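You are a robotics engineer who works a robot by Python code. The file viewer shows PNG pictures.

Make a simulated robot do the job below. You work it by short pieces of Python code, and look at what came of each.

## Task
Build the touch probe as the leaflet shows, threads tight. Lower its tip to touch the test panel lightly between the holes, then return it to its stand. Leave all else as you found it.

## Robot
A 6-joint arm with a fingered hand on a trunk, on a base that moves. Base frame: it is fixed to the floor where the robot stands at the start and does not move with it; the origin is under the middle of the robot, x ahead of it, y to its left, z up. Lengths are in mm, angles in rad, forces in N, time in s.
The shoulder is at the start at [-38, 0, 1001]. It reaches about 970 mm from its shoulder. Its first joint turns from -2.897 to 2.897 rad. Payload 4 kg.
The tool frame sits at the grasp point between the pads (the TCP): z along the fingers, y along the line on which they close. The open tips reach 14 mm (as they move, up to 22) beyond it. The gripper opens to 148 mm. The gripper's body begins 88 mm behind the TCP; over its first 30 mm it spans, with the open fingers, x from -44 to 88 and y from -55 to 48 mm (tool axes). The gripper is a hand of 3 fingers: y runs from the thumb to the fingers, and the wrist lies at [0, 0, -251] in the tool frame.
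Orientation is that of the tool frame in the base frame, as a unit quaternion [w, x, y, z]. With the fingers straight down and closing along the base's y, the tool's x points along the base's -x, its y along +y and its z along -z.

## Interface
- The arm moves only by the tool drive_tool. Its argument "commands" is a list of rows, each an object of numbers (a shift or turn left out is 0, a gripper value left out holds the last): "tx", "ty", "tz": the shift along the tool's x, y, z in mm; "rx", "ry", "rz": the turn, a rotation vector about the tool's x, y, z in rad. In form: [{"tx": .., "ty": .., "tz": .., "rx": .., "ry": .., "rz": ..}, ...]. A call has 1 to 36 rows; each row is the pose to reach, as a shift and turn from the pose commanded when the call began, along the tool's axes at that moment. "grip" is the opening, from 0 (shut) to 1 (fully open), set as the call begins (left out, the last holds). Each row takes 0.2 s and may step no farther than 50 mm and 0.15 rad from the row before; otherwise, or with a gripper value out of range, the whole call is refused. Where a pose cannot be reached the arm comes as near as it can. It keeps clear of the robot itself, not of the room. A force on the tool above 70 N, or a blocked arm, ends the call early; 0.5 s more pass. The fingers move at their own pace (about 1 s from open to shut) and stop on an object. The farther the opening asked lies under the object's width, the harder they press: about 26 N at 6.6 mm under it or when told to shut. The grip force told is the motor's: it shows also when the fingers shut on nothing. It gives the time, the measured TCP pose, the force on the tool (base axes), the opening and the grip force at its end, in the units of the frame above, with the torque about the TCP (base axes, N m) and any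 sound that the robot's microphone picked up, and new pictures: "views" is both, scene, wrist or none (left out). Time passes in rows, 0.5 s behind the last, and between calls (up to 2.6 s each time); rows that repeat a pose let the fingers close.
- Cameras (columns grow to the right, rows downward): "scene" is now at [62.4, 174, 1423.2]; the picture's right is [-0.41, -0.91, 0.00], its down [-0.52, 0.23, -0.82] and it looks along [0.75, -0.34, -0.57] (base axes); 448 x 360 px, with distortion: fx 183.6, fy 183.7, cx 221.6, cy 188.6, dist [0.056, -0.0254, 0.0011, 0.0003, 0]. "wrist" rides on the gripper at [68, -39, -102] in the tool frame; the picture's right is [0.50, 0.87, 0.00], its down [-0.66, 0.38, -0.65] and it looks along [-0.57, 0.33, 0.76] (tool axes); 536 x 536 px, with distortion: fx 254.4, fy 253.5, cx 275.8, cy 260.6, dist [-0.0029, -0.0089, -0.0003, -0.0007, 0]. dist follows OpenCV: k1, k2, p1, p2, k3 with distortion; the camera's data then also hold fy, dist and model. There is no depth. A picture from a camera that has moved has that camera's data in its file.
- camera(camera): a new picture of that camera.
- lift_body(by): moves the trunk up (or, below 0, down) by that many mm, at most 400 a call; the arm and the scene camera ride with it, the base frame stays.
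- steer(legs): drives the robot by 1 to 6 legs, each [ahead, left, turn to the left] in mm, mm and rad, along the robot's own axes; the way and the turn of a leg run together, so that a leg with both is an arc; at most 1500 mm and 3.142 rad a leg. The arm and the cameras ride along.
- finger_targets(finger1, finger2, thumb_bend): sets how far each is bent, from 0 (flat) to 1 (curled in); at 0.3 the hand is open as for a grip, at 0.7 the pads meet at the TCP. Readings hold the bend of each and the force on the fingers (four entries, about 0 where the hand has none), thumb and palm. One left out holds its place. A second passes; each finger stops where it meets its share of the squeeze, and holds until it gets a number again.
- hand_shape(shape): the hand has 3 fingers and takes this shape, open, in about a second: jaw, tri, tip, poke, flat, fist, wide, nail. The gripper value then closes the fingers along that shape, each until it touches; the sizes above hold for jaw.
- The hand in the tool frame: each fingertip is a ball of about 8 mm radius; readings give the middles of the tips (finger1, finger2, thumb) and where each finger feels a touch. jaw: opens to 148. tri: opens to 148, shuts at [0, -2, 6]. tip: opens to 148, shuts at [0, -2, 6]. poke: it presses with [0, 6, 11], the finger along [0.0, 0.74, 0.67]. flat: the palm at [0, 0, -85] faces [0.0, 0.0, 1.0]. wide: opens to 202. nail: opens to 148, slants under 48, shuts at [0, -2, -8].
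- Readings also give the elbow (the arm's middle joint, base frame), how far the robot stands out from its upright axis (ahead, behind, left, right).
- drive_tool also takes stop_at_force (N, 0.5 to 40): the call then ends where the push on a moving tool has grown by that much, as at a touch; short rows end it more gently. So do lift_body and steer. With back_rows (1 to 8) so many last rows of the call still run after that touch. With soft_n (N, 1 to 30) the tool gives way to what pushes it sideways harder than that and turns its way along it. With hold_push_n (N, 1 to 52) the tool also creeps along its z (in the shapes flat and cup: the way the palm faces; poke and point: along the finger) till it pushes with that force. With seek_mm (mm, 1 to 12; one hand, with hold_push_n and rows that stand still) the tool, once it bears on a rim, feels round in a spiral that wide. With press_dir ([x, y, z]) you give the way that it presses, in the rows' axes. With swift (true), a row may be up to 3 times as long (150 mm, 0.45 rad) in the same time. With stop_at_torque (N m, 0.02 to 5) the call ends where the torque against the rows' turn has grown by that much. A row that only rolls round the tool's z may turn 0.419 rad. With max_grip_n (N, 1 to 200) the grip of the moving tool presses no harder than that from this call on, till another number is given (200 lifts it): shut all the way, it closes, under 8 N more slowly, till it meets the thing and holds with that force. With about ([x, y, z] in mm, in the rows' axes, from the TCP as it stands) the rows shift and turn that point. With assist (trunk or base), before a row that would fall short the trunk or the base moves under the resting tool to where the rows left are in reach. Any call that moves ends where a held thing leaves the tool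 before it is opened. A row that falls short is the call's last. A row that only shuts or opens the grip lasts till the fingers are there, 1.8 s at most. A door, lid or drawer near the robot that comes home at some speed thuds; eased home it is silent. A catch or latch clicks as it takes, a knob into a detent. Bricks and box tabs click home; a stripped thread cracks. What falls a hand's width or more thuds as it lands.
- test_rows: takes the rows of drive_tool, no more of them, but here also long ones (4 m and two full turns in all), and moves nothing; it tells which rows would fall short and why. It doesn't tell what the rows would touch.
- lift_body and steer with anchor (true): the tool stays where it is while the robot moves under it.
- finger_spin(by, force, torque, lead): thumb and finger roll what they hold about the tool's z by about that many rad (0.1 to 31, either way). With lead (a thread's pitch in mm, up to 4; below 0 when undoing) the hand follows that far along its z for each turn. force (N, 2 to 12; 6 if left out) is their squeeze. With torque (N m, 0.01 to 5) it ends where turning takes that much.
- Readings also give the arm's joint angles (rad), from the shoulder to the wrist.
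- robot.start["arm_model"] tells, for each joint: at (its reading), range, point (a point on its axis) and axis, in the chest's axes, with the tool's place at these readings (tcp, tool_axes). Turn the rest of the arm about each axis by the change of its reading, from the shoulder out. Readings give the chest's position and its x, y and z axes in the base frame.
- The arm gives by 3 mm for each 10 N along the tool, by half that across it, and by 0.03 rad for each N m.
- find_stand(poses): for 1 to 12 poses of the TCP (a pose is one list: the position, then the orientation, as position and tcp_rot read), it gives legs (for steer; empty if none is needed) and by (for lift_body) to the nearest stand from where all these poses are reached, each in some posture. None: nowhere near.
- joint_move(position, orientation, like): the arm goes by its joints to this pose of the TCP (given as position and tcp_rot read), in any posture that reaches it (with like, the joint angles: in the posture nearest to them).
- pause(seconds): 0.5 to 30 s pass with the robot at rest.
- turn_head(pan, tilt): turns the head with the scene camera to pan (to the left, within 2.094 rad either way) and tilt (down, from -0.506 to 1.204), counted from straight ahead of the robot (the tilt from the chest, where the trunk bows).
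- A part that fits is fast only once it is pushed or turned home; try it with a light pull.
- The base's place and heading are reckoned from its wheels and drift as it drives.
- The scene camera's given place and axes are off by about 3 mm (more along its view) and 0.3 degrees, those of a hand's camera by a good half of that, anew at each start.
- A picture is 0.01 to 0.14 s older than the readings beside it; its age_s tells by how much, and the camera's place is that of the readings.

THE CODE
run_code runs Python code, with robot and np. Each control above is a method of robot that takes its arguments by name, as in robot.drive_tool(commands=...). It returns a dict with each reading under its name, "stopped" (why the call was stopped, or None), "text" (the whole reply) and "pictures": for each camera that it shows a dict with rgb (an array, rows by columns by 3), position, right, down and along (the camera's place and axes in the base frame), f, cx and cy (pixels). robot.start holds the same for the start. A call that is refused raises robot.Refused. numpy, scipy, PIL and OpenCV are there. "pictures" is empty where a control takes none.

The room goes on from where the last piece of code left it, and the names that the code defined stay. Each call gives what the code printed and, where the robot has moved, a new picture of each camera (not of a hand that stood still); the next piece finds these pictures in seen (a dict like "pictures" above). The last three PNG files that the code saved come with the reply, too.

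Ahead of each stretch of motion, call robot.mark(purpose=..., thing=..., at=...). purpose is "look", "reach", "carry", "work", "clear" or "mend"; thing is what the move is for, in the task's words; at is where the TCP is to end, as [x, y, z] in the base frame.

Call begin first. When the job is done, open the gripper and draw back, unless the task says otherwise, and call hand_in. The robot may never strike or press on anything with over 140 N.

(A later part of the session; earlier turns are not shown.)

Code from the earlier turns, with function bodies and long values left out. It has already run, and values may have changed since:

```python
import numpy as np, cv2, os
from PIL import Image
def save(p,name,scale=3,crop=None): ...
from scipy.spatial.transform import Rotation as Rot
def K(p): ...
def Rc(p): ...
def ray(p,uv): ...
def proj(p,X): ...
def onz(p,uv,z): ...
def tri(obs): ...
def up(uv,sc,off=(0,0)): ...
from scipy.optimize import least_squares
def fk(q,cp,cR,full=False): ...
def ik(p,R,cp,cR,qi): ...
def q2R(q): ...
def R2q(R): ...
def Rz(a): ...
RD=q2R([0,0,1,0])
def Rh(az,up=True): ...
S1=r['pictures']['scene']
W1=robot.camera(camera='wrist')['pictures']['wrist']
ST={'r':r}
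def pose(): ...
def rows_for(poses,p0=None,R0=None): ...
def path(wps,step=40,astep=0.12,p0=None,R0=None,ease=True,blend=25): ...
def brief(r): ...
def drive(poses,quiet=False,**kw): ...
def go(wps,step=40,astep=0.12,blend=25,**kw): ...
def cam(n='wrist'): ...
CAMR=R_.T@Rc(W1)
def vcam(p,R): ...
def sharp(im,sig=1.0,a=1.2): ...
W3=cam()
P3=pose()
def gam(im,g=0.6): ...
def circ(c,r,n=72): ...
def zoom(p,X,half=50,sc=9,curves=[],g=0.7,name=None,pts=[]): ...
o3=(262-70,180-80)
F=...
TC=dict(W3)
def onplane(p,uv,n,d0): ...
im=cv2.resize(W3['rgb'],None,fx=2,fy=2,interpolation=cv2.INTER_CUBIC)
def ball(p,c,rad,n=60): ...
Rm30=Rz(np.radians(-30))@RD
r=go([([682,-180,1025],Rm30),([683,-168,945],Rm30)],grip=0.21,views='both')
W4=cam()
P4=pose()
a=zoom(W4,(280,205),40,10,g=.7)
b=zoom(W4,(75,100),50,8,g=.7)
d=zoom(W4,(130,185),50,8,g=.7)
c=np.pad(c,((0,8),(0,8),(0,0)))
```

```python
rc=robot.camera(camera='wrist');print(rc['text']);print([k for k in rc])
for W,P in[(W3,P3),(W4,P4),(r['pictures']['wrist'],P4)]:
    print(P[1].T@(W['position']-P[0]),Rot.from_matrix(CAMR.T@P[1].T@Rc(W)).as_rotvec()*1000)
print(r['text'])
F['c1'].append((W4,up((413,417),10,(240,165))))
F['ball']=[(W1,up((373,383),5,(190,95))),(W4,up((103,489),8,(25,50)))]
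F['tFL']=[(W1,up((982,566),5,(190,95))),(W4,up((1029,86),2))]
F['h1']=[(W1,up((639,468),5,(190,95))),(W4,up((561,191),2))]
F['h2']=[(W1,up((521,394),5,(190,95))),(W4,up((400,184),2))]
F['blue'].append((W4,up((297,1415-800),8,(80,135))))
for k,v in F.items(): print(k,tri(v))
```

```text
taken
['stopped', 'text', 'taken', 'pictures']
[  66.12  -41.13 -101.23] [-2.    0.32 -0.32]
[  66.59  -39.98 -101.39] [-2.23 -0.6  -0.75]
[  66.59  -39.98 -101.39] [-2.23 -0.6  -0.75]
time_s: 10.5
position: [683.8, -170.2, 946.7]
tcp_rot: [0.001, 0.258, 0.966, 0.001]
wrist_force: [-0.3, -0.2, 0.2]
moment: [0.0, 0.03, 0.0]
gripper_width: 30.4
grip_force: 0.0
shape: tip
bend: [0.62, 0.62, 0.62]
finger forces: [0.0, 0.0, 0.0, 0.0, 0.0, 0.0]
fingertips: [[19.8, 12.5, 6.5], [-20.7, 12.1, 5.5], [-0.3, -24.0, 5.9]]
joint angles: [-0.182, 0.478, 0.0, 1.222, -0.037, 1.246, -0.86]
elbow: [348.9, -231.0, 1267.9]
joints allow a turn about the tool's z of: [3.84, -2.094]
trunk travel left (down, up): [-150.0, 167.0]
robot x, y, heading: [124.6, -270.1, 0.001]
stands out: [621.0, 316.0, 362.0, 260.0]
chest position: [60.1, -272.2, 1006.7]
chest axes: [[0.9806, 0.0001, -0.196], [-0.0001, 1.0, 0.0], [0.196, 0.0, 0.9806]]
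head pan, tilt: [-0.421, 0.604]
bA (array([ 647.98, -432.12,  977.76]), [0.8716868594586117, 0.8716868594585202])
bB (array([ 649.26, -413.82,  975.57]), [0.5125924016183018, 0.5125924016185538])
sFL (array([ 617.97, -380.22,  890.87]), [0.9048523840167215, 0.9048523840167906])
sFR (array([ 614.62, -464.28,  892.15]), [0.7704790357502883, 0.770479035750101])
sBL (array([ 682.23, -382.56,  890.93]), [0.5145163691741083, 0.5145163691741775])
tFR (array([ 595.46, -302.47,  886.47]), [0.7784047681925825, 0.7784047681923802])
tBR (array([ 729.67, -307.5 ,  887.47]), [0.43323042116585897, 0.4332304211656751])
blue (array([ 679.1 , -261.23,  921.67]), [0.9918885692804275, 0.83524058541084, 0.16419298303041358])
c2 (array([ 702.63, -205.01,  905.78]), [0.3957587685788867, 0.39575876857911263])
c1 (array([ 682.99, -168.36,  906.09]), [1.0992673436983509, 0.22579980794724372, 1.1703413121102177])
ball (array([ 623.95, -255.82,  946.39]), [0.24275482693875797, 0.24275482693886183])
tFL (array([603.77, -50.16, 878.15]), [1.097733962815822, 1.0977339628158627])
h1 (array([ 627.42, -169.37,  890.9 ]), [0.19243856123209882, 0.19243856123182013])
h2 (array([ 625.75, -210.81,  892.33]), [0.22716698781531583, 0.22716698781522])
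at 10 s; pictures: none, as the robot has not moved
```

```python
NOM=np.array([67.5,-39.5,-102.])
_r=np.array([.5,.866,0]);_a=np.array([-.5661,.3268,.7568]);_a/=np.linalg.norm(_a);_r-=_a*(_a@_r);_r/=np.linalg.norm(_r)
NOMR=np.c_[_r,np.cross(_a,_r),_a]
V={'1':(W1,(np.array([587.4,-260.7,1132.8]),RD)),'3':(W3,P3),'4':(W4,P4)}
name_of={id(W1):'1',id(W3):'3',id(W4):'4'}
OBS=[(name_of[id(w)],k,np.array(uv),0.35) for k,v in F.items() for w,uv in v]
def refine_blob(p,uv,rad,sign=-1):
    g=p['rgb'].astype(float).mean(2);u,v=uv
    for _ in range(5):
        yy,xx=np.mgrid[int(v)-rad-2:int(v)+rad+3,int(u)-rad-2:int(u)+rad+3]
        m=((xx-u)**2+(yy-v)**2<=rad*rad);w=g[yy,xx]*sign;w=np.clip(w-np.percentile(w[m],50),0,None)*m
        u,v=(w*xx).sum()/w.sum(),(w*yy).sum()/w.sum()
    return u,v
def mk(p,R,base=None):
    c=dict(base or W1);c['position']=np.array(p,float);c['right'],c['down'],c['along']=R.T;return c
def BA(OBS,same_z=[],verbose=True,sp=0.5,sr=0.0012,extra=None):
    vs=list(V);fs=sorted(set(o_[1] for o_ in OBS))
    meas={}
    for v in vs:
        W,P=V[v];Rt=Rc(W)@NOMR.T;pt=W['position']-Rt@NOM
        meas[v]=((pt+P[0])/2,Rt)
    X0=[]
    for f in fs:
        ob=[(V[v][0],uv) for v,k,uv,_ in OBS if k==f]
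        X0.append(tri(ob)[0] if len(ob)>1 else onz(ob[0][0],ob[0][1],886))
    def unpack(x):
        mp=NOM+x[:3];mR=NOMR@Rot.from_rotvec(x[3:6]*1e-3).as_matrix();C={};T={}
        for i,v in enumerate(vs):
            d=x[6+6*i:12+6*i];R=Rot.from_rotvec(d[3:]*1e-3).as_matrix()@meas[v][1];p=meas[v][0]+d[:3]
            T[v]=(p,R);C[v]=mk(p+R@mp,R@mR,V[v][0])
        return mp,mR,C,T,dict(zip(fs,x[6+6*len(vs):].reshape(-1,3)))
    def f(x):
        mp,mR,C,T,X=unpack(x);res=[]
        for v,k,uv,sg in OBS: res+=list((proj(C[v],X[k])[0]-uv)/sg)
        res+=list(x[:3]/1.5)+list(x[3:6]/3)
        for i in range(len(vs)): res+=list(x[6+6*i:9+6*i]/sp)+list(x[9+6*i:12+6*i]*1e-3/sr)
        for g in same_z:
            res+=[(X[k][2]-X[g[0]][2])/0.1 for k in g[1:] if k in X]
        if extra: res+=extra(mp,mR,C,T,X)
        return np.array(res)
    x0=np.r_[np.zeros(6+6*len(vs)),np.ravel(X0)]
    so=least_squares(f,x0,loss='soft_l1',f_scale=2)
    mp,mR,C,T,X=unpack(so.x)
    if verbose:
        print('cost',so.cost,'mount',mp,so.x[3:6])
        for i,v in enumerate(vs): print(v,so.x[6+6*i:12+6*i],'tcp',T[v][0])
        for k in fs: print(k,X[k],[(v,np.round(proj(C[v],X[k])[0]-uv,1).tolist()) for v,kk,uv,_ in OBS if kk==k])
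    return mp,mR,C,T,X
OBS.append(('1','tBL',np.array(up((697,843),5,(190,95))),.35))
OBS.append(('3','sBR',np.array(up((39,341),7,o3)),.35))
SZ=[['tFR','tBR','tFL','tBL'],['sFL','sFR','sBL','sBR'],['c1','c2'],['h1','h2']]
mp,mR,C,T,X=BA(OBS,SZ)
for z in (880,882,884,886): print(z,onz(C['4'],(281.05,177.75),z))
print(onz(C['4'],up((285,400),10,(240,165)),X['c1'][2]-1),onz(C['4'],up((540,400),10,(240,165)),X['c1'][2]-1))
```

```text
cost 10.819972540982258 mount [  67.04  -39.5  -102.01] [-3.78  1.74 -0.04]
1 [ 0.2   0.15  0.02  0.43 -0.18 -0.63] tcp [ 587.11 -260.81 1133.25]
3 [-0.17 -0.05  0.12  0.45 -0.21 -0.46] tcp [ 641.66 -400.11 1044.89]
4 [-0.02 -0.09 -0.14 -0.36  0.28  1.48] tcp [ 684.13 -170.76  946.32]
bA [ 649.18 -430.65  977.41] [('1', [-0.1, 0.3]), ('3', [0.1, -0.2])]
bB [ 650.28 -412.25  975.39] [('1', [0.1, -0.1]), ('3', [-0.0, 0.1])]
ball [ 624.57 -254.52  947.99] [('1', [0.2, -0.3]), ('4', [-0.0, 0.1])]
blue [ 679.28 -259.97  923.41] [('1', [-0.1, 0.0]), ('3', [0.2, -0.4]), ('4', [0.0, 0.2])]
c1 [ 683.07 -168.08  909.16] [('1', [-0.4, 0.2]), ('3', [-0.2, 0.6]), ('4', [0.1, -0.4])]
c2 [ 702.34 -204.57  909.15] [('1', [-0.1, -0.2]), ('3', [0.1, 0.2])]
h1 [ 627.56 -169.27  895.71] [('1', [0.2, -0.1]), ('4', [-0.0, 0.1])]
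h2 [ 626.26 -209.84  895.71] [('1', [0.2, -0.1]), ('4', [-0.0, 0.1])]
sBL [ 683.13 -380.7   891.77] [('1', [-0.0, -0.1]), ('3', [0.0, 0.1])]
sBR [ 680.87 -465.25  891.77] [('3', [-0.0, 0.0])]
sFL [ 618.93 -378.43  891.77] [('1', [-0.0, 0.1]), ('3', [0.0, -0.1])]
sFR [ 615.8  -462.58  891.77] [('1', [0.1, -0.1]), ('3', [-0.1, 0.0])]
tBL [737.96 -61.32 888.06] [('1', [-0.0, -0.0])]
tBR [ 730.81 -305.53  888.07] [('1', [0.2, -0.0]), ('3', [-0.2, -0.0])]
tFL [604.22 -55.65 888.06] [('1', [-0.2, 0.7]), ('4', [-0.0, -0.1])]
tFR [ 596.33 -300.96  888.06] [('1', [0.0, -0.0]), ('3', [-0.0, -0.0])]
880 [ 677.76 -167.64  880.  ]
882 [ 676.9  -167.69  882.  ]
884 [ 676.05 -167.74  884.  ]
886 [ 675.19 -167.79  886.  ]
[ 682.81 -175.96  908.16] [ 682.71 -160.34  908.16]
at 10 s; pictures: none, as the robot has not moved
```

```python
ST['cmd']=(T['4'][0].copy(),Rm30.copy())
def meas():
    r=ST['r'];return np.array(r['position'],float),q2R(r['tcp_rot'])
def pose(): return ST['cmd']
def drive(poses,quiet=False,**kw):
    r=robot.drive_tool(commands=rows_for(poses),**kw);ST['r']=r
    if r['stopped'] or kw.get('hold_push_n') or kw.get('soft_n'): ST['cmd']=(meas()[0],poses[-1][1] if not r['stopped'] else meas()[1])
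    else: ST['cmd']=(np.array(poses[-1][0],float),poses[-1][1])
    if not quiet:
        brief(r);print('   meas-cmd',meas()[0]-ST['cmd'][0],Rot.from_matrix(meas()[1]@ST['cmd'][1].T).as_rotvec()*1000)
    return r
def hold(n=1,**kw): return drive([pose()]*n,**kw)
def snap(name):
    W=cam();V[name]=(W,meas());return W
robot.mark(purpose='reach',thing='first cell',at=[683.1,-168.1,910])
r=go([([683.1,-168.1,930],Rm30),([683.1,-168.1,910],Rm30)],step=15,blend=5,stop_at_force=6,views='wrist')
W=snap('5')
zoom(W,(276,245),80,6,name='a.png');
```

```text
t 12.3 pos [680.8, -166.2, 908.3] rot [0.002, 0.258, 0.966, 0.0] F [1.0, 0.2, 0.4] M [-0.01, 0.0, 0.02] w 30.4 gf 0.0 stopped None
   ff [0.0, 0.0, 0.0, 0.0, 0.1, 0.0] tips [[19.8, 12.5, 6.5], [-20.7, 12.1, 5.5], [-0.3, -24.0, 5.9]] q [-0.19, 0.503, 0.0, 1.288, -0.04, 1.154, -0.848]
   > joints allow a turn about the tool's z of: [3.84, -2.094]
   meas-cmd [-2.3  1.9 -1.7] [-1.04 -3.86  1.62]
zoom origin (196, 165) scale 6
at 12 s; pictures: scene, wrist, a.png
```

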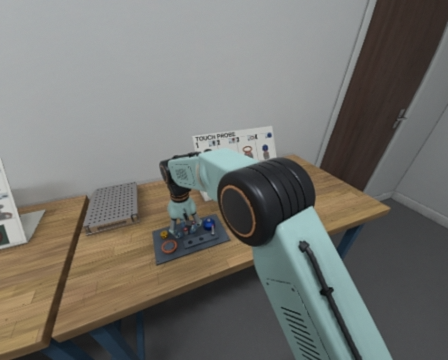

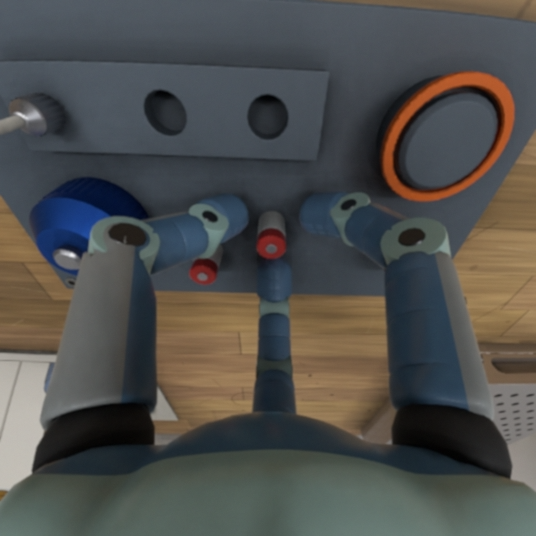

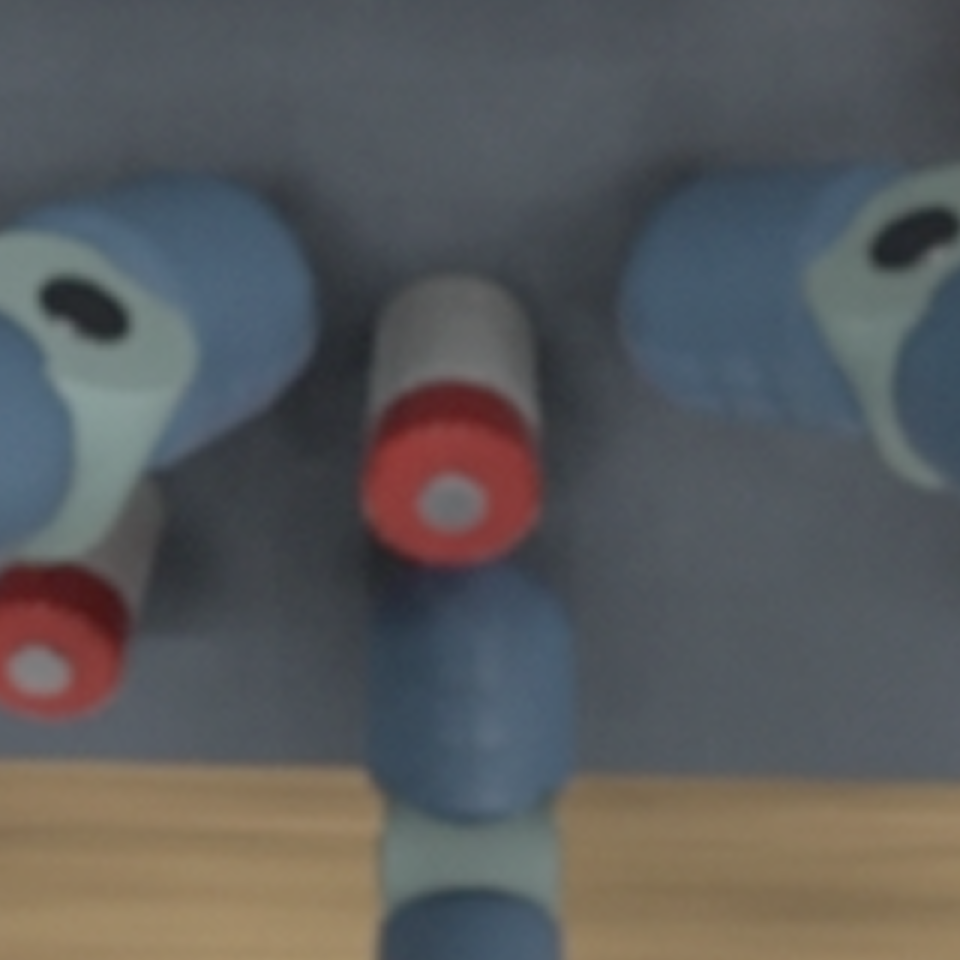

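```python
def add(v,k,uv,sg=.35): OBS.append((v,k,np.array(uv,float),sg))
add('5','c1',up((451,503),6,(196,165)));add('5','c2',up((39,671),6,(196,165)))
W=V['5'][0]
print(W['position'],V['5'][1][0])
a=zoom(W,(215,112),80,6);b=zoom(W,(60,255),40,12)
Image.fromarray(np.hstack([a,b])).save('a.png')
```

```text
[ 604.5 -166.  1009.1] [ 680.8 -166.2  908.3]
zoom origin (135, 32) scale 6
zoom origin (20, 215) scale 12
at 12 s; pictures: a.png
```

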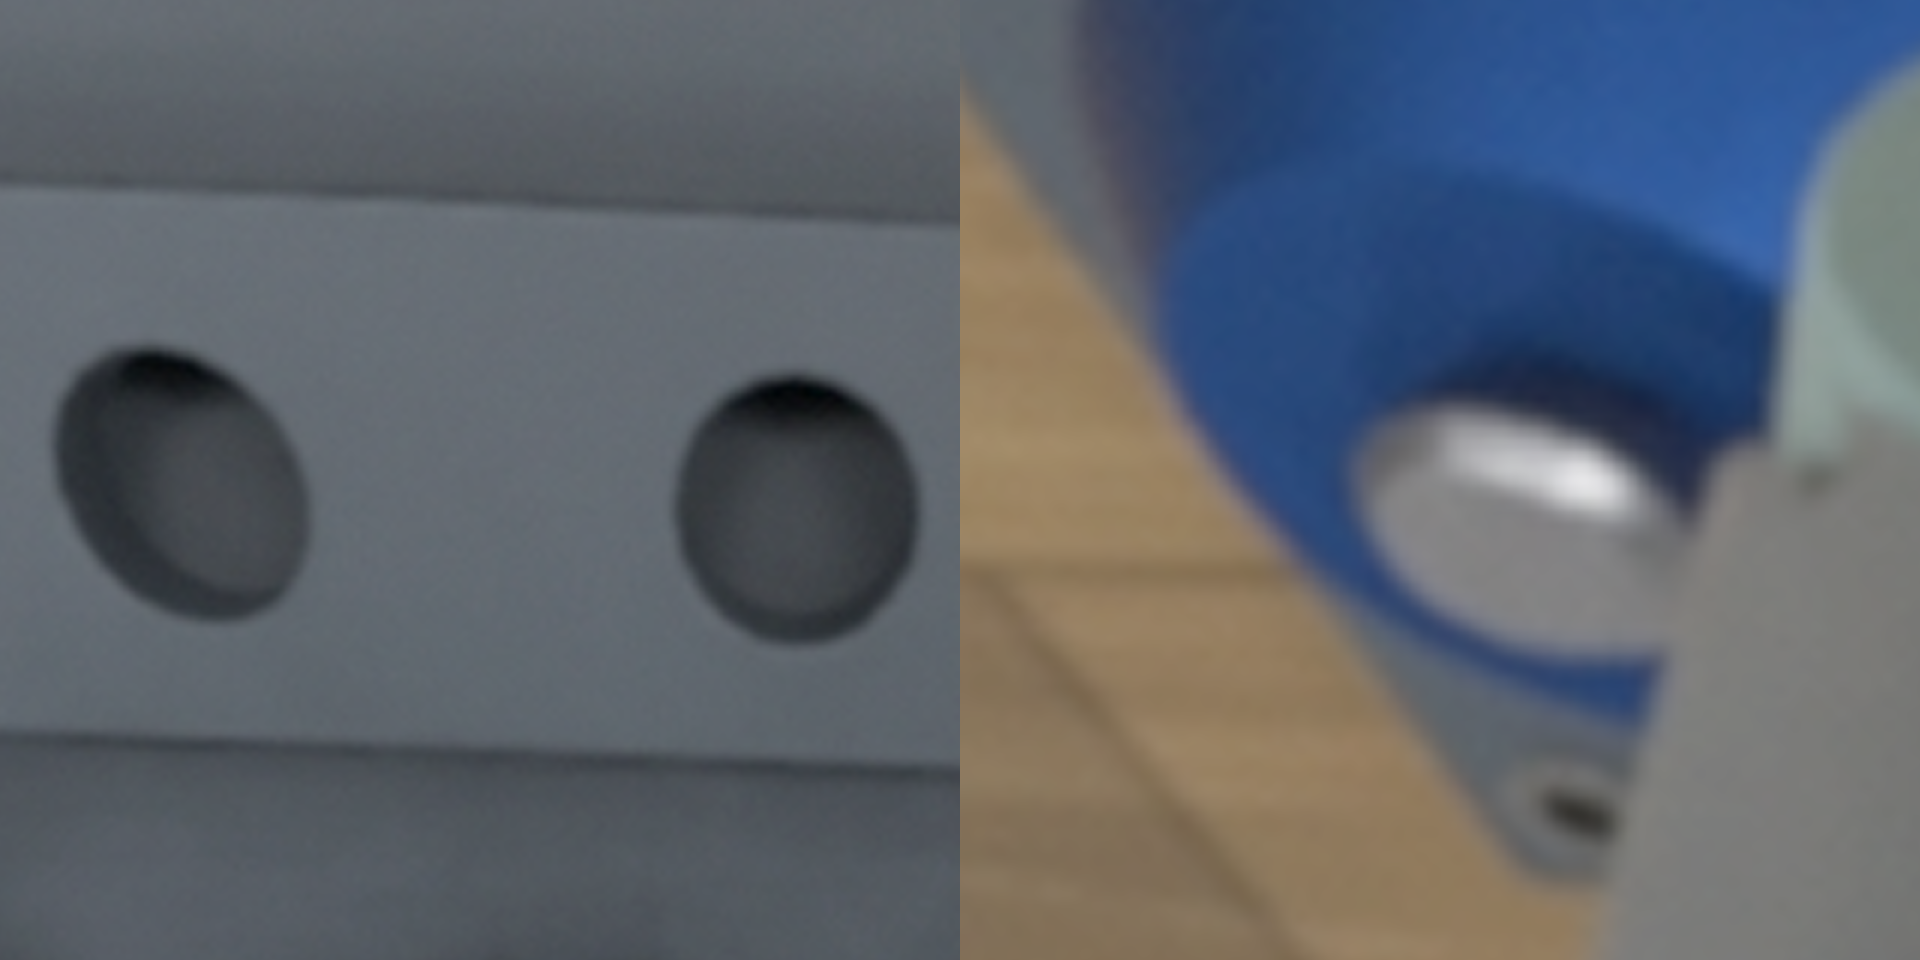

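```python
add('5','h1',up((797,511),6,(135,32)));add('5','h2',up((183,485),6,(135,32)));add('5','tBR',up((1582-960,812),12,(20,215)));add('5','blue',up((1535-960,562),12,(20,215)),.7)
mp,mR,C,T,X=BA(OBS,SZ)
print('cell in tool',T['5'][1].T@(X['c1']-T['5'][0]))
```

```text
cost 18.87924839845515 mount [  67.24  -39.46 -102.01] [-3.99  3.06  0.55]
1 [ 0.28 -0.01 -0.02  0.09 -0.22 -0.87] tcp [ 587.19 -260.97 1133.2 ]
3 [-0.27  0.07  0.29  1.04 -0.14 -0.23] tcp [ 641.56 -399.99 1045.06]
4 [-0.22 -0.32 -0.1  -0.35  0.42  1.73] tcp [ 683.94 -170.99  946.36]
5 [ 0.21  0.26 -0.17  0.01 -0.1  -0.14] tcp [ 682.07 -165.58  907.61]
bA [ 648.72 -430.21  977.68] [('1', [-0.1, 0.4]), ('3', [0.1, -0.3])]
bB [ 649.8  -411.82  975.73] [('1', [0.1, -0.1]), ('3', [-0.0, 0.1])]
ball [ 624.26 -254.33  948.13] [('1', [0.2, -0.3]), ('4', [-0.0, 0.1])]
blue [ 678.88 -259.48  923.85] [('1', [0.0, 0.2]), ('3', [0.1, -0.4]), ('4', [0.2, 0.4]), ('5', [-0.8, -1.2])]
c1 [ 681.82 -168.2   911.19] [('1', [-0.2, 0.3]), ('3', [0.3, 0.8]), ('4', [-0.2, -0.2]), ('5', [0.1, -0.0])]
c2 [ 701.21 -205.52  911.21] [('1', [-0.6, -0.2]), ('3', [-0.1, 0.3]), ('5', [0.2, -0.2])]
h1 [ 627.21 -169.23  895.66] [('1', [0.0, -0.2]), ('4', [-0.2, -0.0]), ('5', [0.2, 0.1])]
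h2 [ 625.85 -209.64  895.66] [('1', [0.2, -0.2]), ('4', [0.1, -0.2]), ('5', [-0.1, 0.3])]
sBL [ 682.46 -380.19  892.44] [('1', [-0.0, -0.1]), ('3', [0.0, 0.1])]
sBR [ 680.2  -464.56  892.44] [('3', [-0.0, 0.0])]
sFL [ 618.4  -377.95  892.44] [('1', [-0.0, 0.1]), ('3', [0.0, -0.1])]
sFR [ 615.3  -461.92  892.44] [('1', [0.1, -0.1]), ('3', [-0.0, 0.1])]
tBL [737.21 -61.49 888.83] [('1', [0.0, -0.0])]
tBR [ 729.77 -305.22  888.84] [('1', [0.2, -0.1]), ('3', [-0.1, -0.2]), ('5', [0.0, 0.1])]
tFL [603.82 -55.93 888.82] [('1', [-0.3, 0.7]), ('4', [-0.0, -0.1])]
tFR [ 595.8  -300.63  888.83] [('1', [0.1, -0.0]), ('3', [-0.1, -0.0])]
cell in tool [-1.1  -2.4  -3.57]
at 12 s; pictures: none, as the robot has not moved
```

```python
ST['cmd']=(np.array([682.1,-165.5,908.]),Rm30)
r=drive([([681.8,-167.7,911],Rm30)])
r=hold(1,grip=0,max_grip_n=10,views='wrist')
W=snap('6');zoom(W,(276,245),60,8,name='a.png');
```

```text
t 12.8 pos [681.9, -169.2, 911.3] rot [0.002, 0.258, 0.966, 0.001] F [-0.3, 1.0, 0.1] M [0.01, 0.01, 0.01] w 30.4 gf 0.0 stopped None
   ff [0.0, 0.1, 0.0, 0.0, 0.0, 0.0] tips [[19.8, 12.5, 6.5], [-20.7, 12.1, 5.5], [-0.3, -24.0, 5.9]] q [-0.183, 0.497, 0.0, 1.288, -0.038, 1.157, -0.855]
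   > joints allow a turn about the tool's z of: [3.84, -2.094]
   meas-cmd [ 0.1 -1.5  0.3] [ 0.9  -4.38  1.62]
t 14.3 pos [681.8, -169.0, 910.9] rot [0.001, 0.258, 0.966, 0.001] F [0.3, 1.0, 0.1] M [0.01, -0.02, 0.02] w 10.3 gf 10.3 stopped None
   ff [9.3, 9.6, 0.0, 0.0, 9.1, 0.1] tips [[11.0, 6.1, 6.0], [-10.0, 4.9, 6.3], [0.5, -13.2, 5.2]] q [-0.185, 0.497, 0.0, 1.288, -0.038, 1.159, -0.855]
   > mean force: [-0.14, -0.01, 0.22]
   > touch: [[6.6, 3.1, 5.6], [-5.5, 2.5, 5.9], [-0.2, -7.4, 4.9]]
   > joints allow a turn about the tool's z of: [3.84, -2.094]
   meas-cmd [ 0.  -1.3 -0.1] [ 1.41 -2.45  1.62]
zoom origin (216, 185) scale 8
at 14 s; pictures: scene, wrist, a.png
```

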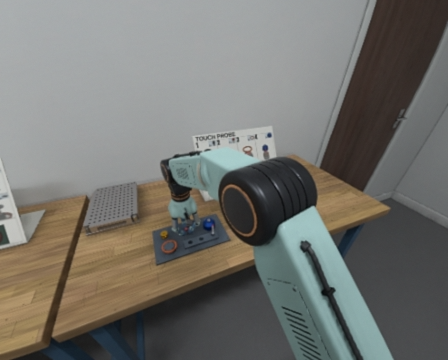

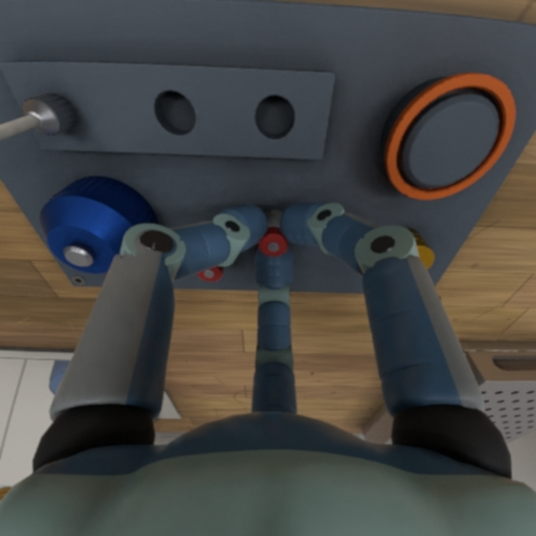

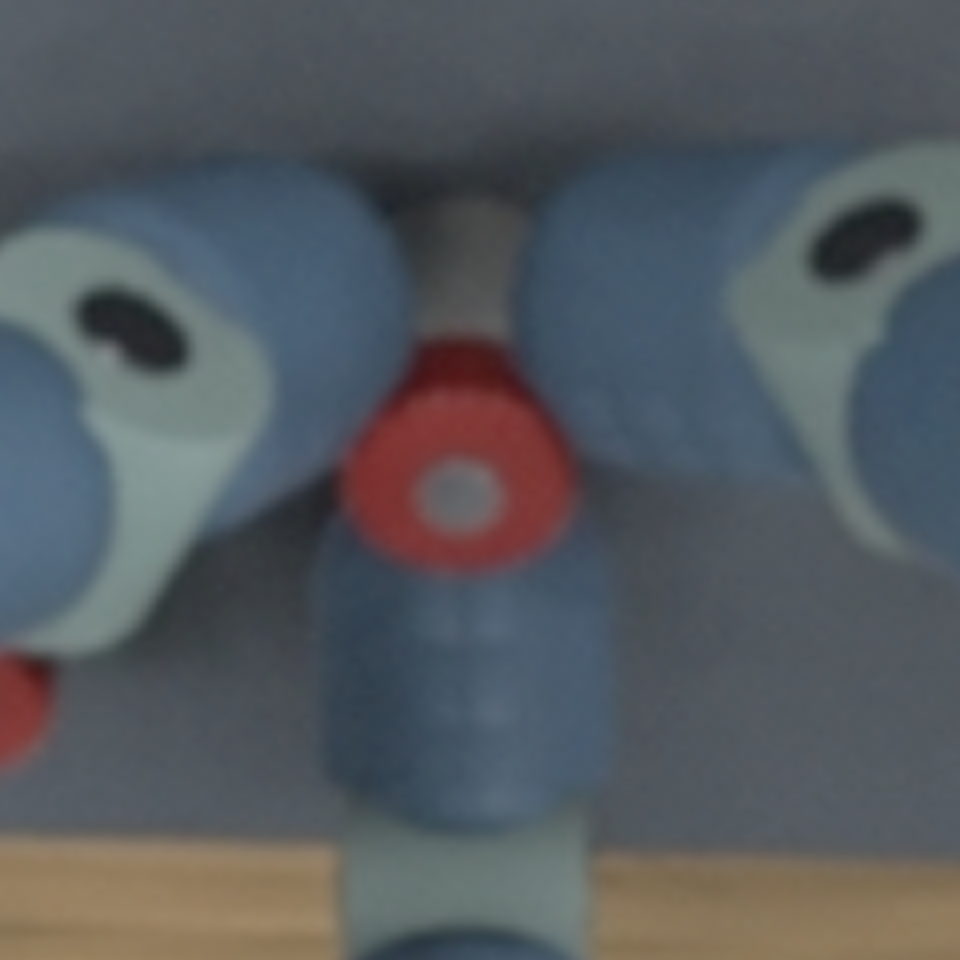

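```python
ST['cmd']=(np.array([681.8,-168.5,911.]),Rm30)
robot.mark(purpose='carry',thing='first cell',at=[649.8,-411.8,993])
ps=path([([681.8,-168.5,975],Rm30),([660,-330,1040],Rm30),([649.8,-411.8,1040],Rm30),([649.8,-411.8,1026],Rm30)],step=35,blend=20)
r=drive(ps+[ps[-1]],views='wrist')
W=snap('7');zoom(W,(276,190),80,8,name='a.png',g=.55,curves=[circ(X['bA'],8),circ(X['bB'],8)]);
save(W,'b.png',2)
```

```text
t 16.9 pos [652.3, -410.4, 1023.8] rot [0.002, 0.256, 0.967, 0.001] F [-0.1, -0.3, 0.5] M [0.02, 0.0, 0.02] w 10.3 gf 10.0 stopped None
   ff [9.2, 9.7, 0.0, 0.0, 9.2, 0.0] tips [[11.0, 6.1, 6.0], [-10.0, 4.9, 6.3], [0.5, -13.2, 5.2]] q [0.272, 0.37, 0.0, 1.183, 0.056, 1.395, -1.33]
   > touch: [[5.9, 3.9, 6.2], [-5.9, 3.3, 6.0], [0.1, -7.2, 5.1]]
   > joints allow a turn about the tool's z of: [4.189, -1.571]
   meas-cmd [ 2.5  1.4 -2.2] [ 0.9  -4.38  6.  ]
zoom origin (196, 110) scale 8
at 17 s; pictures: scene, wrist, a.png, b.png
```

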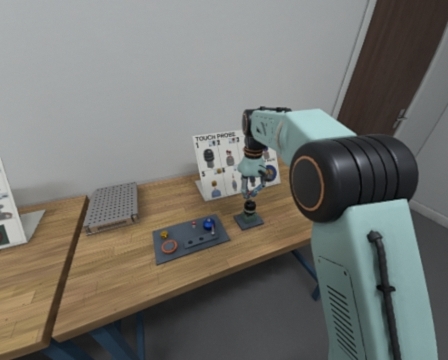

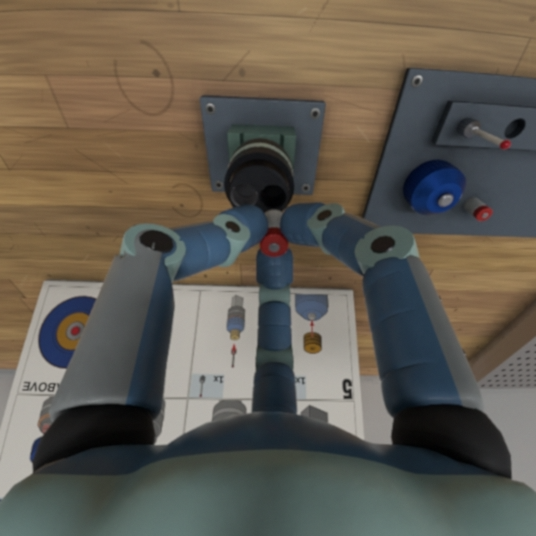

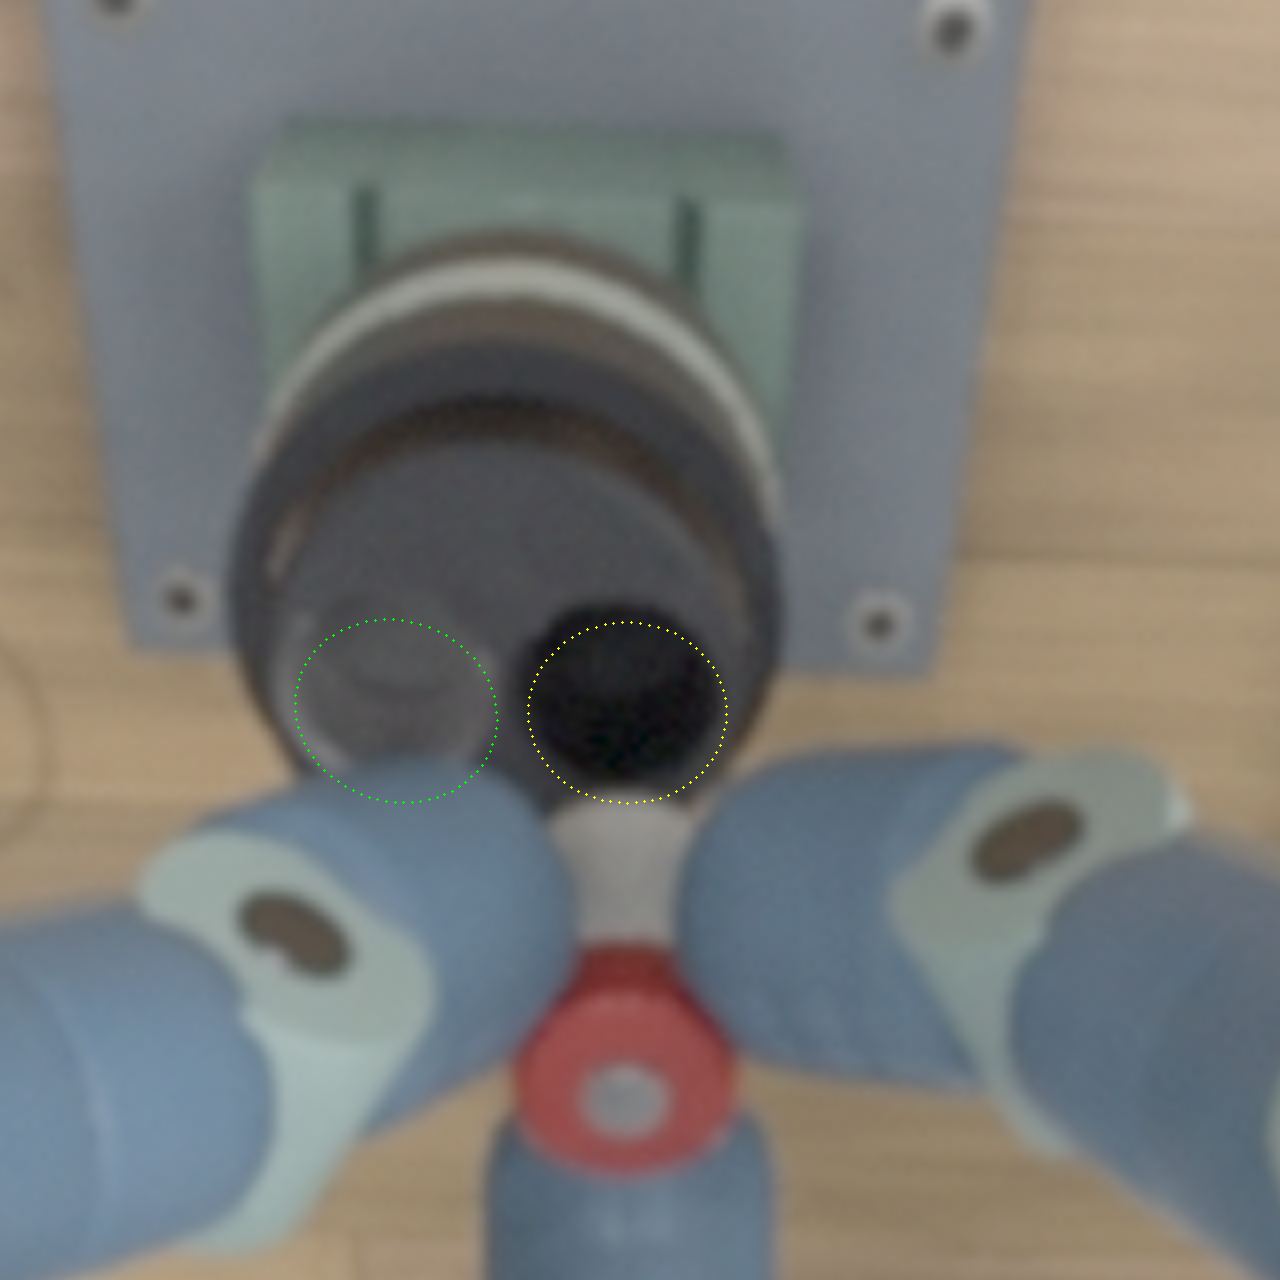

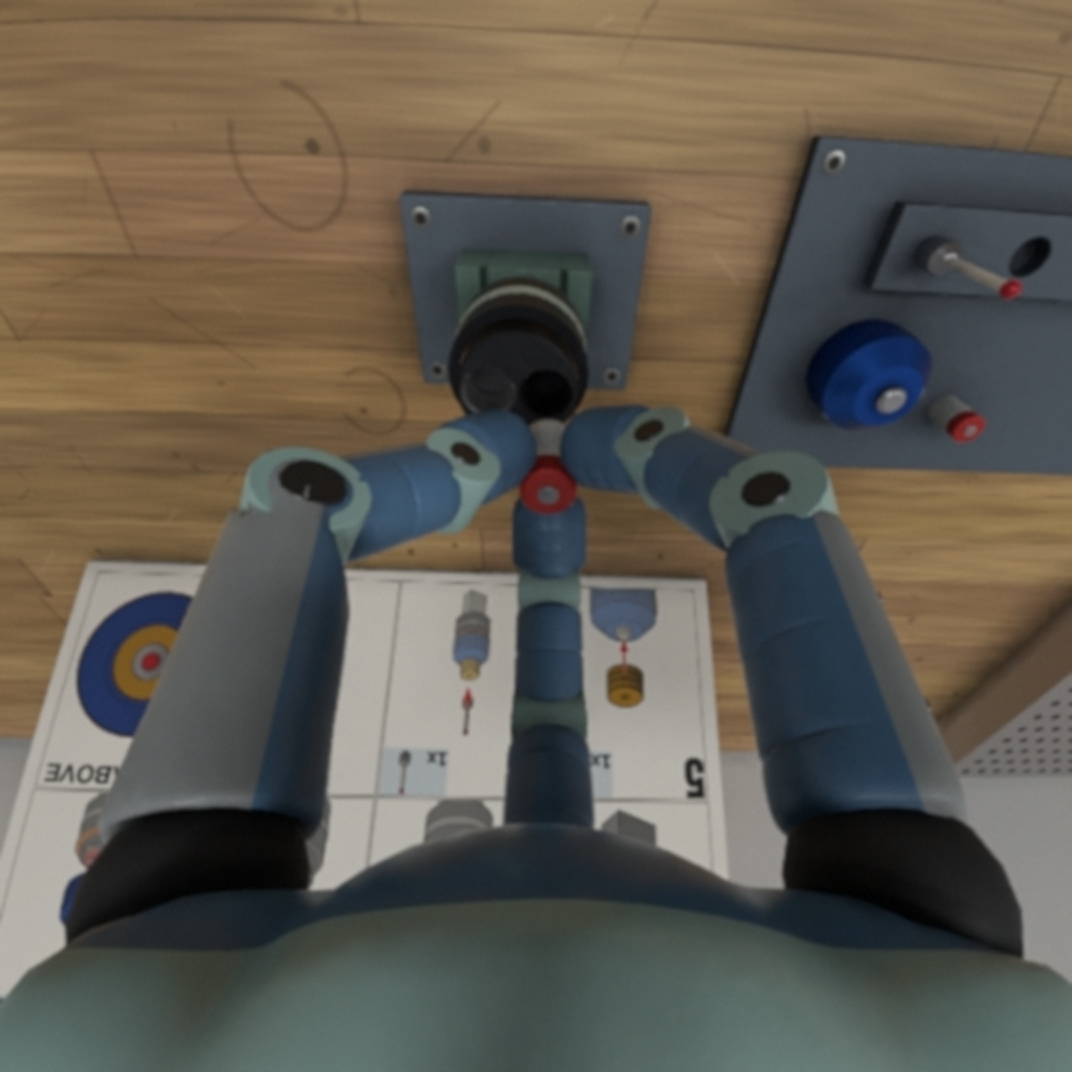

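```python
def auto(v,keys,C0=None):
    W=V[v][0]
    Rt=Rc(W)@NOMR.T;pt=W['position']-Rt@NOM
    c=mk(pt+Rt@mp,Rt@mR,W)
    for k in keys:
        u0=proj(c,X[k])[0];d=np.linalg.norm(X[k]-c['position']);rad=max(3,int(round(3.2*254/d)))
        g=cv2.GaussianBlur(W['rgb'].astype(np.float32).mean(2),(0,0),1.0);g=g-cv2.GaussianBlur(g,(0,0),2.2)
        x,y=int(round(u0[0])),int(round(u0[1]));w=g[y-3:y+4,x-3:x+4];j,i=np.unravel_index(w.argmin(),w.shape)
        uv=refine_blob(W,(x-3+i,y-3+j),rad);print(v,k,np.round(uv,2),np.round(np.array(uv)-u0,2));add(v,k,uv)
auto('7',['sFL','sFR','sBL','sBR','tFR'])
o7=(196,110)
add('7','bB',up((617,690),8,o7));add('7','bA',up((384,688),8,o7),.8)
add('7','ball',up((1011,289),2));add('7','blue',up((891,400),2),.5);add('7','c2',up((970,430),2));add('7','h2',up((1030,257),2),.5)
mp,mR,C,T,X=BA(OBS,SZ)
TCm=mk(mp,mR)
for z in(-1,0,1): print('pip',z,onz(TCm,up((624,1101),8,o7),z))
for z in(23,24,25,26): print('bottom edge',z,onz(TCm,up((624,790),8,o7),z))
print('bore in tool',T['7'][1].T@(X['bB']-T['7'][0]))
```

```text
7 sFL [314.68 113.62] [-0.6  -0.57]
7 sFR [209.79 108.96] [-1.25 -0.23]
7 sBL [305.39 187.8 ] [-0.56 -0.21]
7 sBR [218.18 184.67] [-0.92 -0.79]
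7 tFR [416.55  81.24] [-1.13 -0.38]
cost 29.45429187442657 mount [  67.7   -39.77 -102.01] [-3.41  4.09  0.43]
1 [ 0.31 -0.02  0.03  0.22 -0.52 -0.86] tcp [ 587.23 -260.98 1133.26]
3 [-0.26 -0.04  0.31  1.24 -0.75  0.11] tcp [ 641.57 -400.1  1045.08]
4 [-0.2  -0.41 -0.3  -0.3   0.35  1.62] tcp [ 683.95 -171.07  946.15]
5 [ 0.23  0.17 -0.3   0.14 -0.04 -0.12] tcp [ 682.08 -165.67  907.48]
6 [-0.  0. -0. -0.  0. -0.] tcp [ 681.72 -168.42  911.57]
7 [-0.07  0.28  0.25  0.07  0.99 -0.22] tcp [ 651.39 -410.04 1024.26]
bA [ 648.3  -430.47  977.21] [('1', [-0.1, 0.3]), ('3', [0.1, -0.3]), ('7', [-0.1, 0.7])]
bB [ 649.23 -411.97  975.23] [('1', [0.2, -0.3]), ('3', [0.2, -0.1]), ('7', [-0.2, 0.4])]
ball [ 623.8  -254.72  947.38] [('1', [-0.1, -0.5]), ('4', [0.0, 0.1]), ('7', [0.1, 0.0])]
blue [ 678.36 -259.56  923.39] [('1', [0.0, 0.2]), ('3', [-0.1, -0.5]), ('4', [0.2, 0.4]), ('5', [-0.7, -1.5]), ('7', [0.4, 0.3])]
c1 [ 680.88 -168.21  911.5 ] [('1', [-0.1, 0.4]), ('3', [0.5, 1.0]), ('4', [-0.3, -0.2]), ('5', [0.0, 0.0])]
c2 [ 700.07 -205.25  911.54] [('1', [-0.3, -0.2]), ('3', [0.4, 0.4]), ('5', [0.2, -0.3]), ('7', [-0.6, 0.1])]
h1 [ 626.51 -169.25  895.99] [('1', [0.1, -0.1]), ('4', [-0.2, -0.0]), ('5', [0.1, 0.1])]
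h2 [ 625.19 -209.49  895.99] [('1', [0.3, -0.0]), ('4', [0.2, -0.2]), ('5', [-0.1, 0.3]), ('7', [-0.2, -0.4])]
sBL [ 682.14 -380.31  892.04] [('1', [-0.0, -0.0]), ('3', [-0.1, 0.2]), ('7', [0.0, -0.2])]
sBR [ 679.66 -464.88  892.04] [('3', [-0.0, -0.2]), ('7', [0.1, 0.1])]
sFL [ 617.93 -378.1   892.04] [('1', [0.0, 0.2]), ('3', [-0.0, 0.0]), ('7', [-0.1, -0.1])]
sFR [ 614.99 -462.35  892.03] [('1', [-0.2, -0.1]), ('3', [-0.3, 0.2]), ('7', [0.3, -0.3])]
tBL [736.63 -61.2  888.43] [('1', [-0.0, 0.0])]
tBR [ 729.31 -305.21  888.44] [('1', [0.2, -0.1]), ('3', [-0.2, -0.2]), ('5', [0.0, 0.1])]
tFL [603.12 -55.73 888.42] [('1', [-0.3, 0.7]), ('4', [0.0, -0.1])]
tFR [ 595.37 -300.88  888.43] [('1', [-0.0, 0.0]), ('3', [-0.4, 0.1]), ('7', [0.2, -0.2])]
pip -1 [-0.9  -0.85 -1.  ]
pip 0 [-1.58 -0.47 -0.  ]
pip 1 [-2.26 -0.08  1.  ]
bottom edge 23 [ 6.48 -5.17 23.  ]
bottom edge 24 [ 5.99 -4.89 24.  ]
bottom edge 25 [ 5.5  -4.61 25.  ]
bottom edge 26 [ 5.01 -4.34 26.  ]
bore in tool [ 1.01 -2.89 49.02]
at 17 s; pictures: none, as the robot has not moved
```

```python
p7=T['7'][0];R7=T['7'][1]
print(Rot.from_matrix(R7@Rm30.T).as_rotvec()*1000)
ST['cmd']=(p7.copy(),R7.copy())
tgt=p7+[-1.9,-0.75,0];tgt[2]=1003.5
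r=go([(tgt,Rm30)],step=10,views='wrist')
W=snap('8');auto('8',['sFL','sFR','tFR'])
zoom(W,(276,205),60,10,name='a.png',g=.5);
save(W,'b.png',2)
```

```text
[ 1.54 -3.08  4.38]
t 18.0 pos [648.3, -412.0, 1003.5] rot [0.0, 0.256, 0.967, 0.0] F [0.3, 0.3, -0.4] M [-0.03, 0.01, 0.04] w 10.1 gf 9.2 stopped None
   ff [8.7, 9.6, 0.1, 0.0, 9.3, 0.0] tips [[11.0, 6.1, 6.0], [-10.0, 4.9, 6.3], [0.5, -13.2, 5.2]] q [0.276, 0.368, 0.0, 1.248, 0.058, 1.333, -1.335]
   > touch: [[6.5, 2.2, 6.2], [-6.2, 2.8, 5.7], [0.1, -7.4, 4.7]]
   > joints allow a turn about the tool's z of: [4.189, -1.571]
   meas-cmd [-1.19 -1.21  0.  ] [ 0. -0.  6.]
8 sFL [320.97 123.92] [1.77 0.06]
8 sFR [208.71 119.1 ] [1.27 0.19]
8 tFR [430.87  89.54] [1.78 0.03]
zoom origin (216, 145) scale 10
at 18 s; pictures: scene, wrist, a.png, b.png
```

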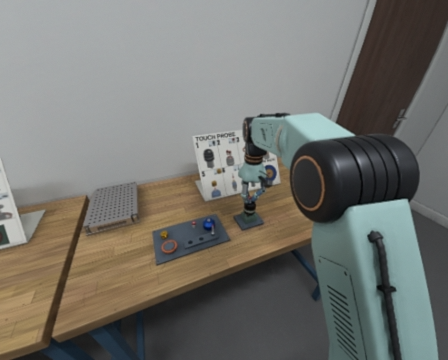

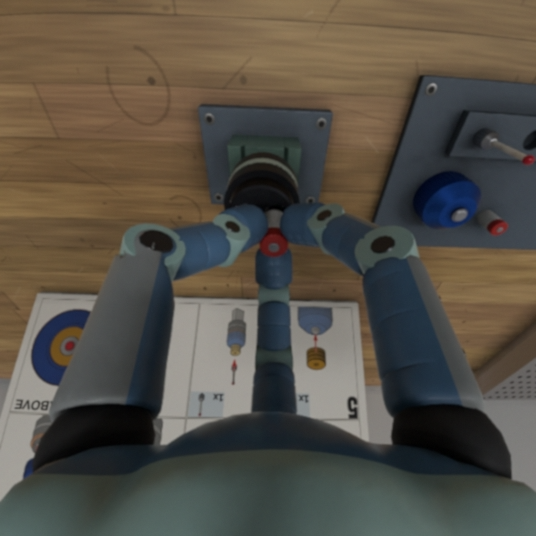

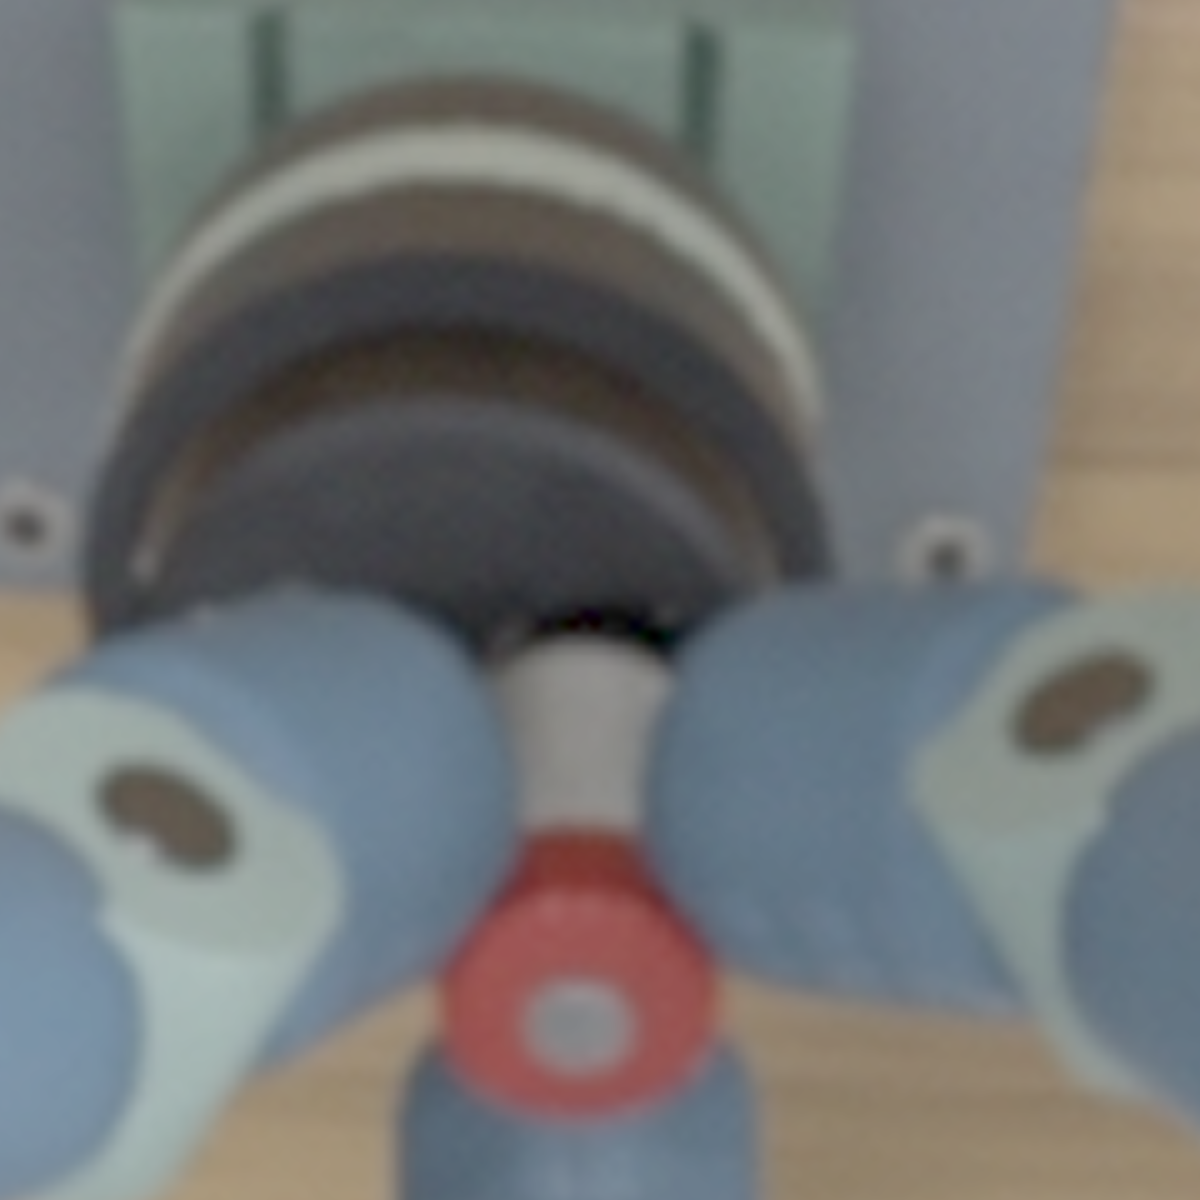

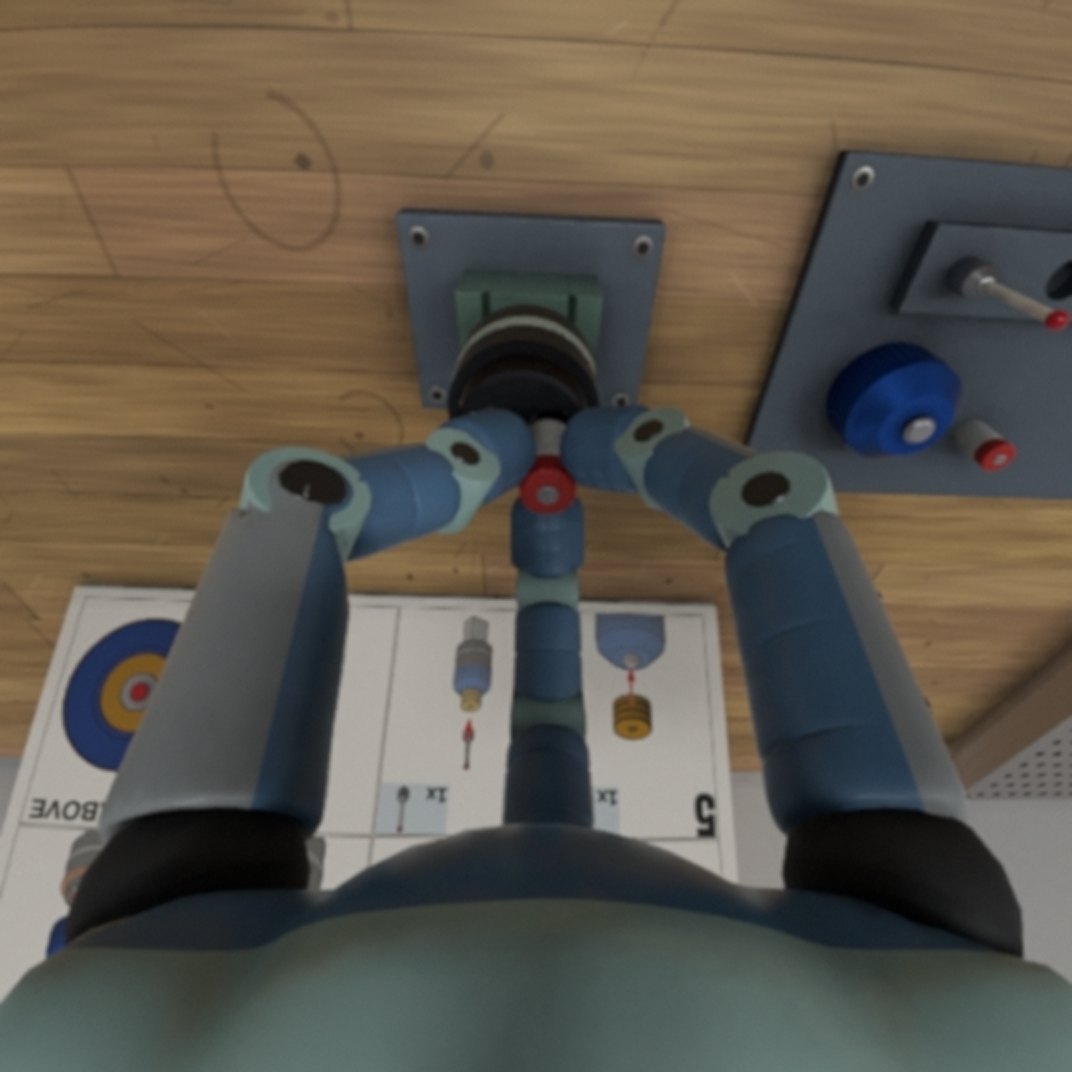

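```python
o8=(216,145)
add('8','sBL',up((945,558),10,o8));add('8','sBR',up((23,525),10,o8));add('8','ball',up((1057,320),2));add('8','c2',up((1000,459),2));add('8','blue',up((918,430),2),.5)
mp,mR,C,T,X=BA(OBS,SZ,verbose=False);TCm=mk(mp,mR)
print(mp,T['8'][0],X['bB'],X['bA'])
for z in(23,25): 
    e=onz(TCm,up((585,638),10,o8),z);cc=e-7.25*np.array([.866,-.5,0]);print('cell foot',T['8'][0]+T['8'][1]@cc)
print('near rim',onz(C['8'],up((603,606),10,o8),X['bB'][2]))
zoom(C['8'],(276,205),60,10,name='a.png',g=.5,curves=[circ(X['bB'],8),circ((X['bB']+X['bA']*[1,1,0]+X['bB']*[0,0,1])/2,19,120)]);
```

```text
[  67.43  -39.63 -102.  ] [ 648.4  -412.01 1003.87] [ 649.47 -411.71  975.35] [ 648.54 -430.18  977.33]
cell foot [ 647.91 -412.99  980.86]
cell foot [ 649.04 -412.99  978.87]
near rim [ 641.7  -411.99  975.35]
zoom origin (216, 145) scale 10
at 18 s; pictures: a.png
```

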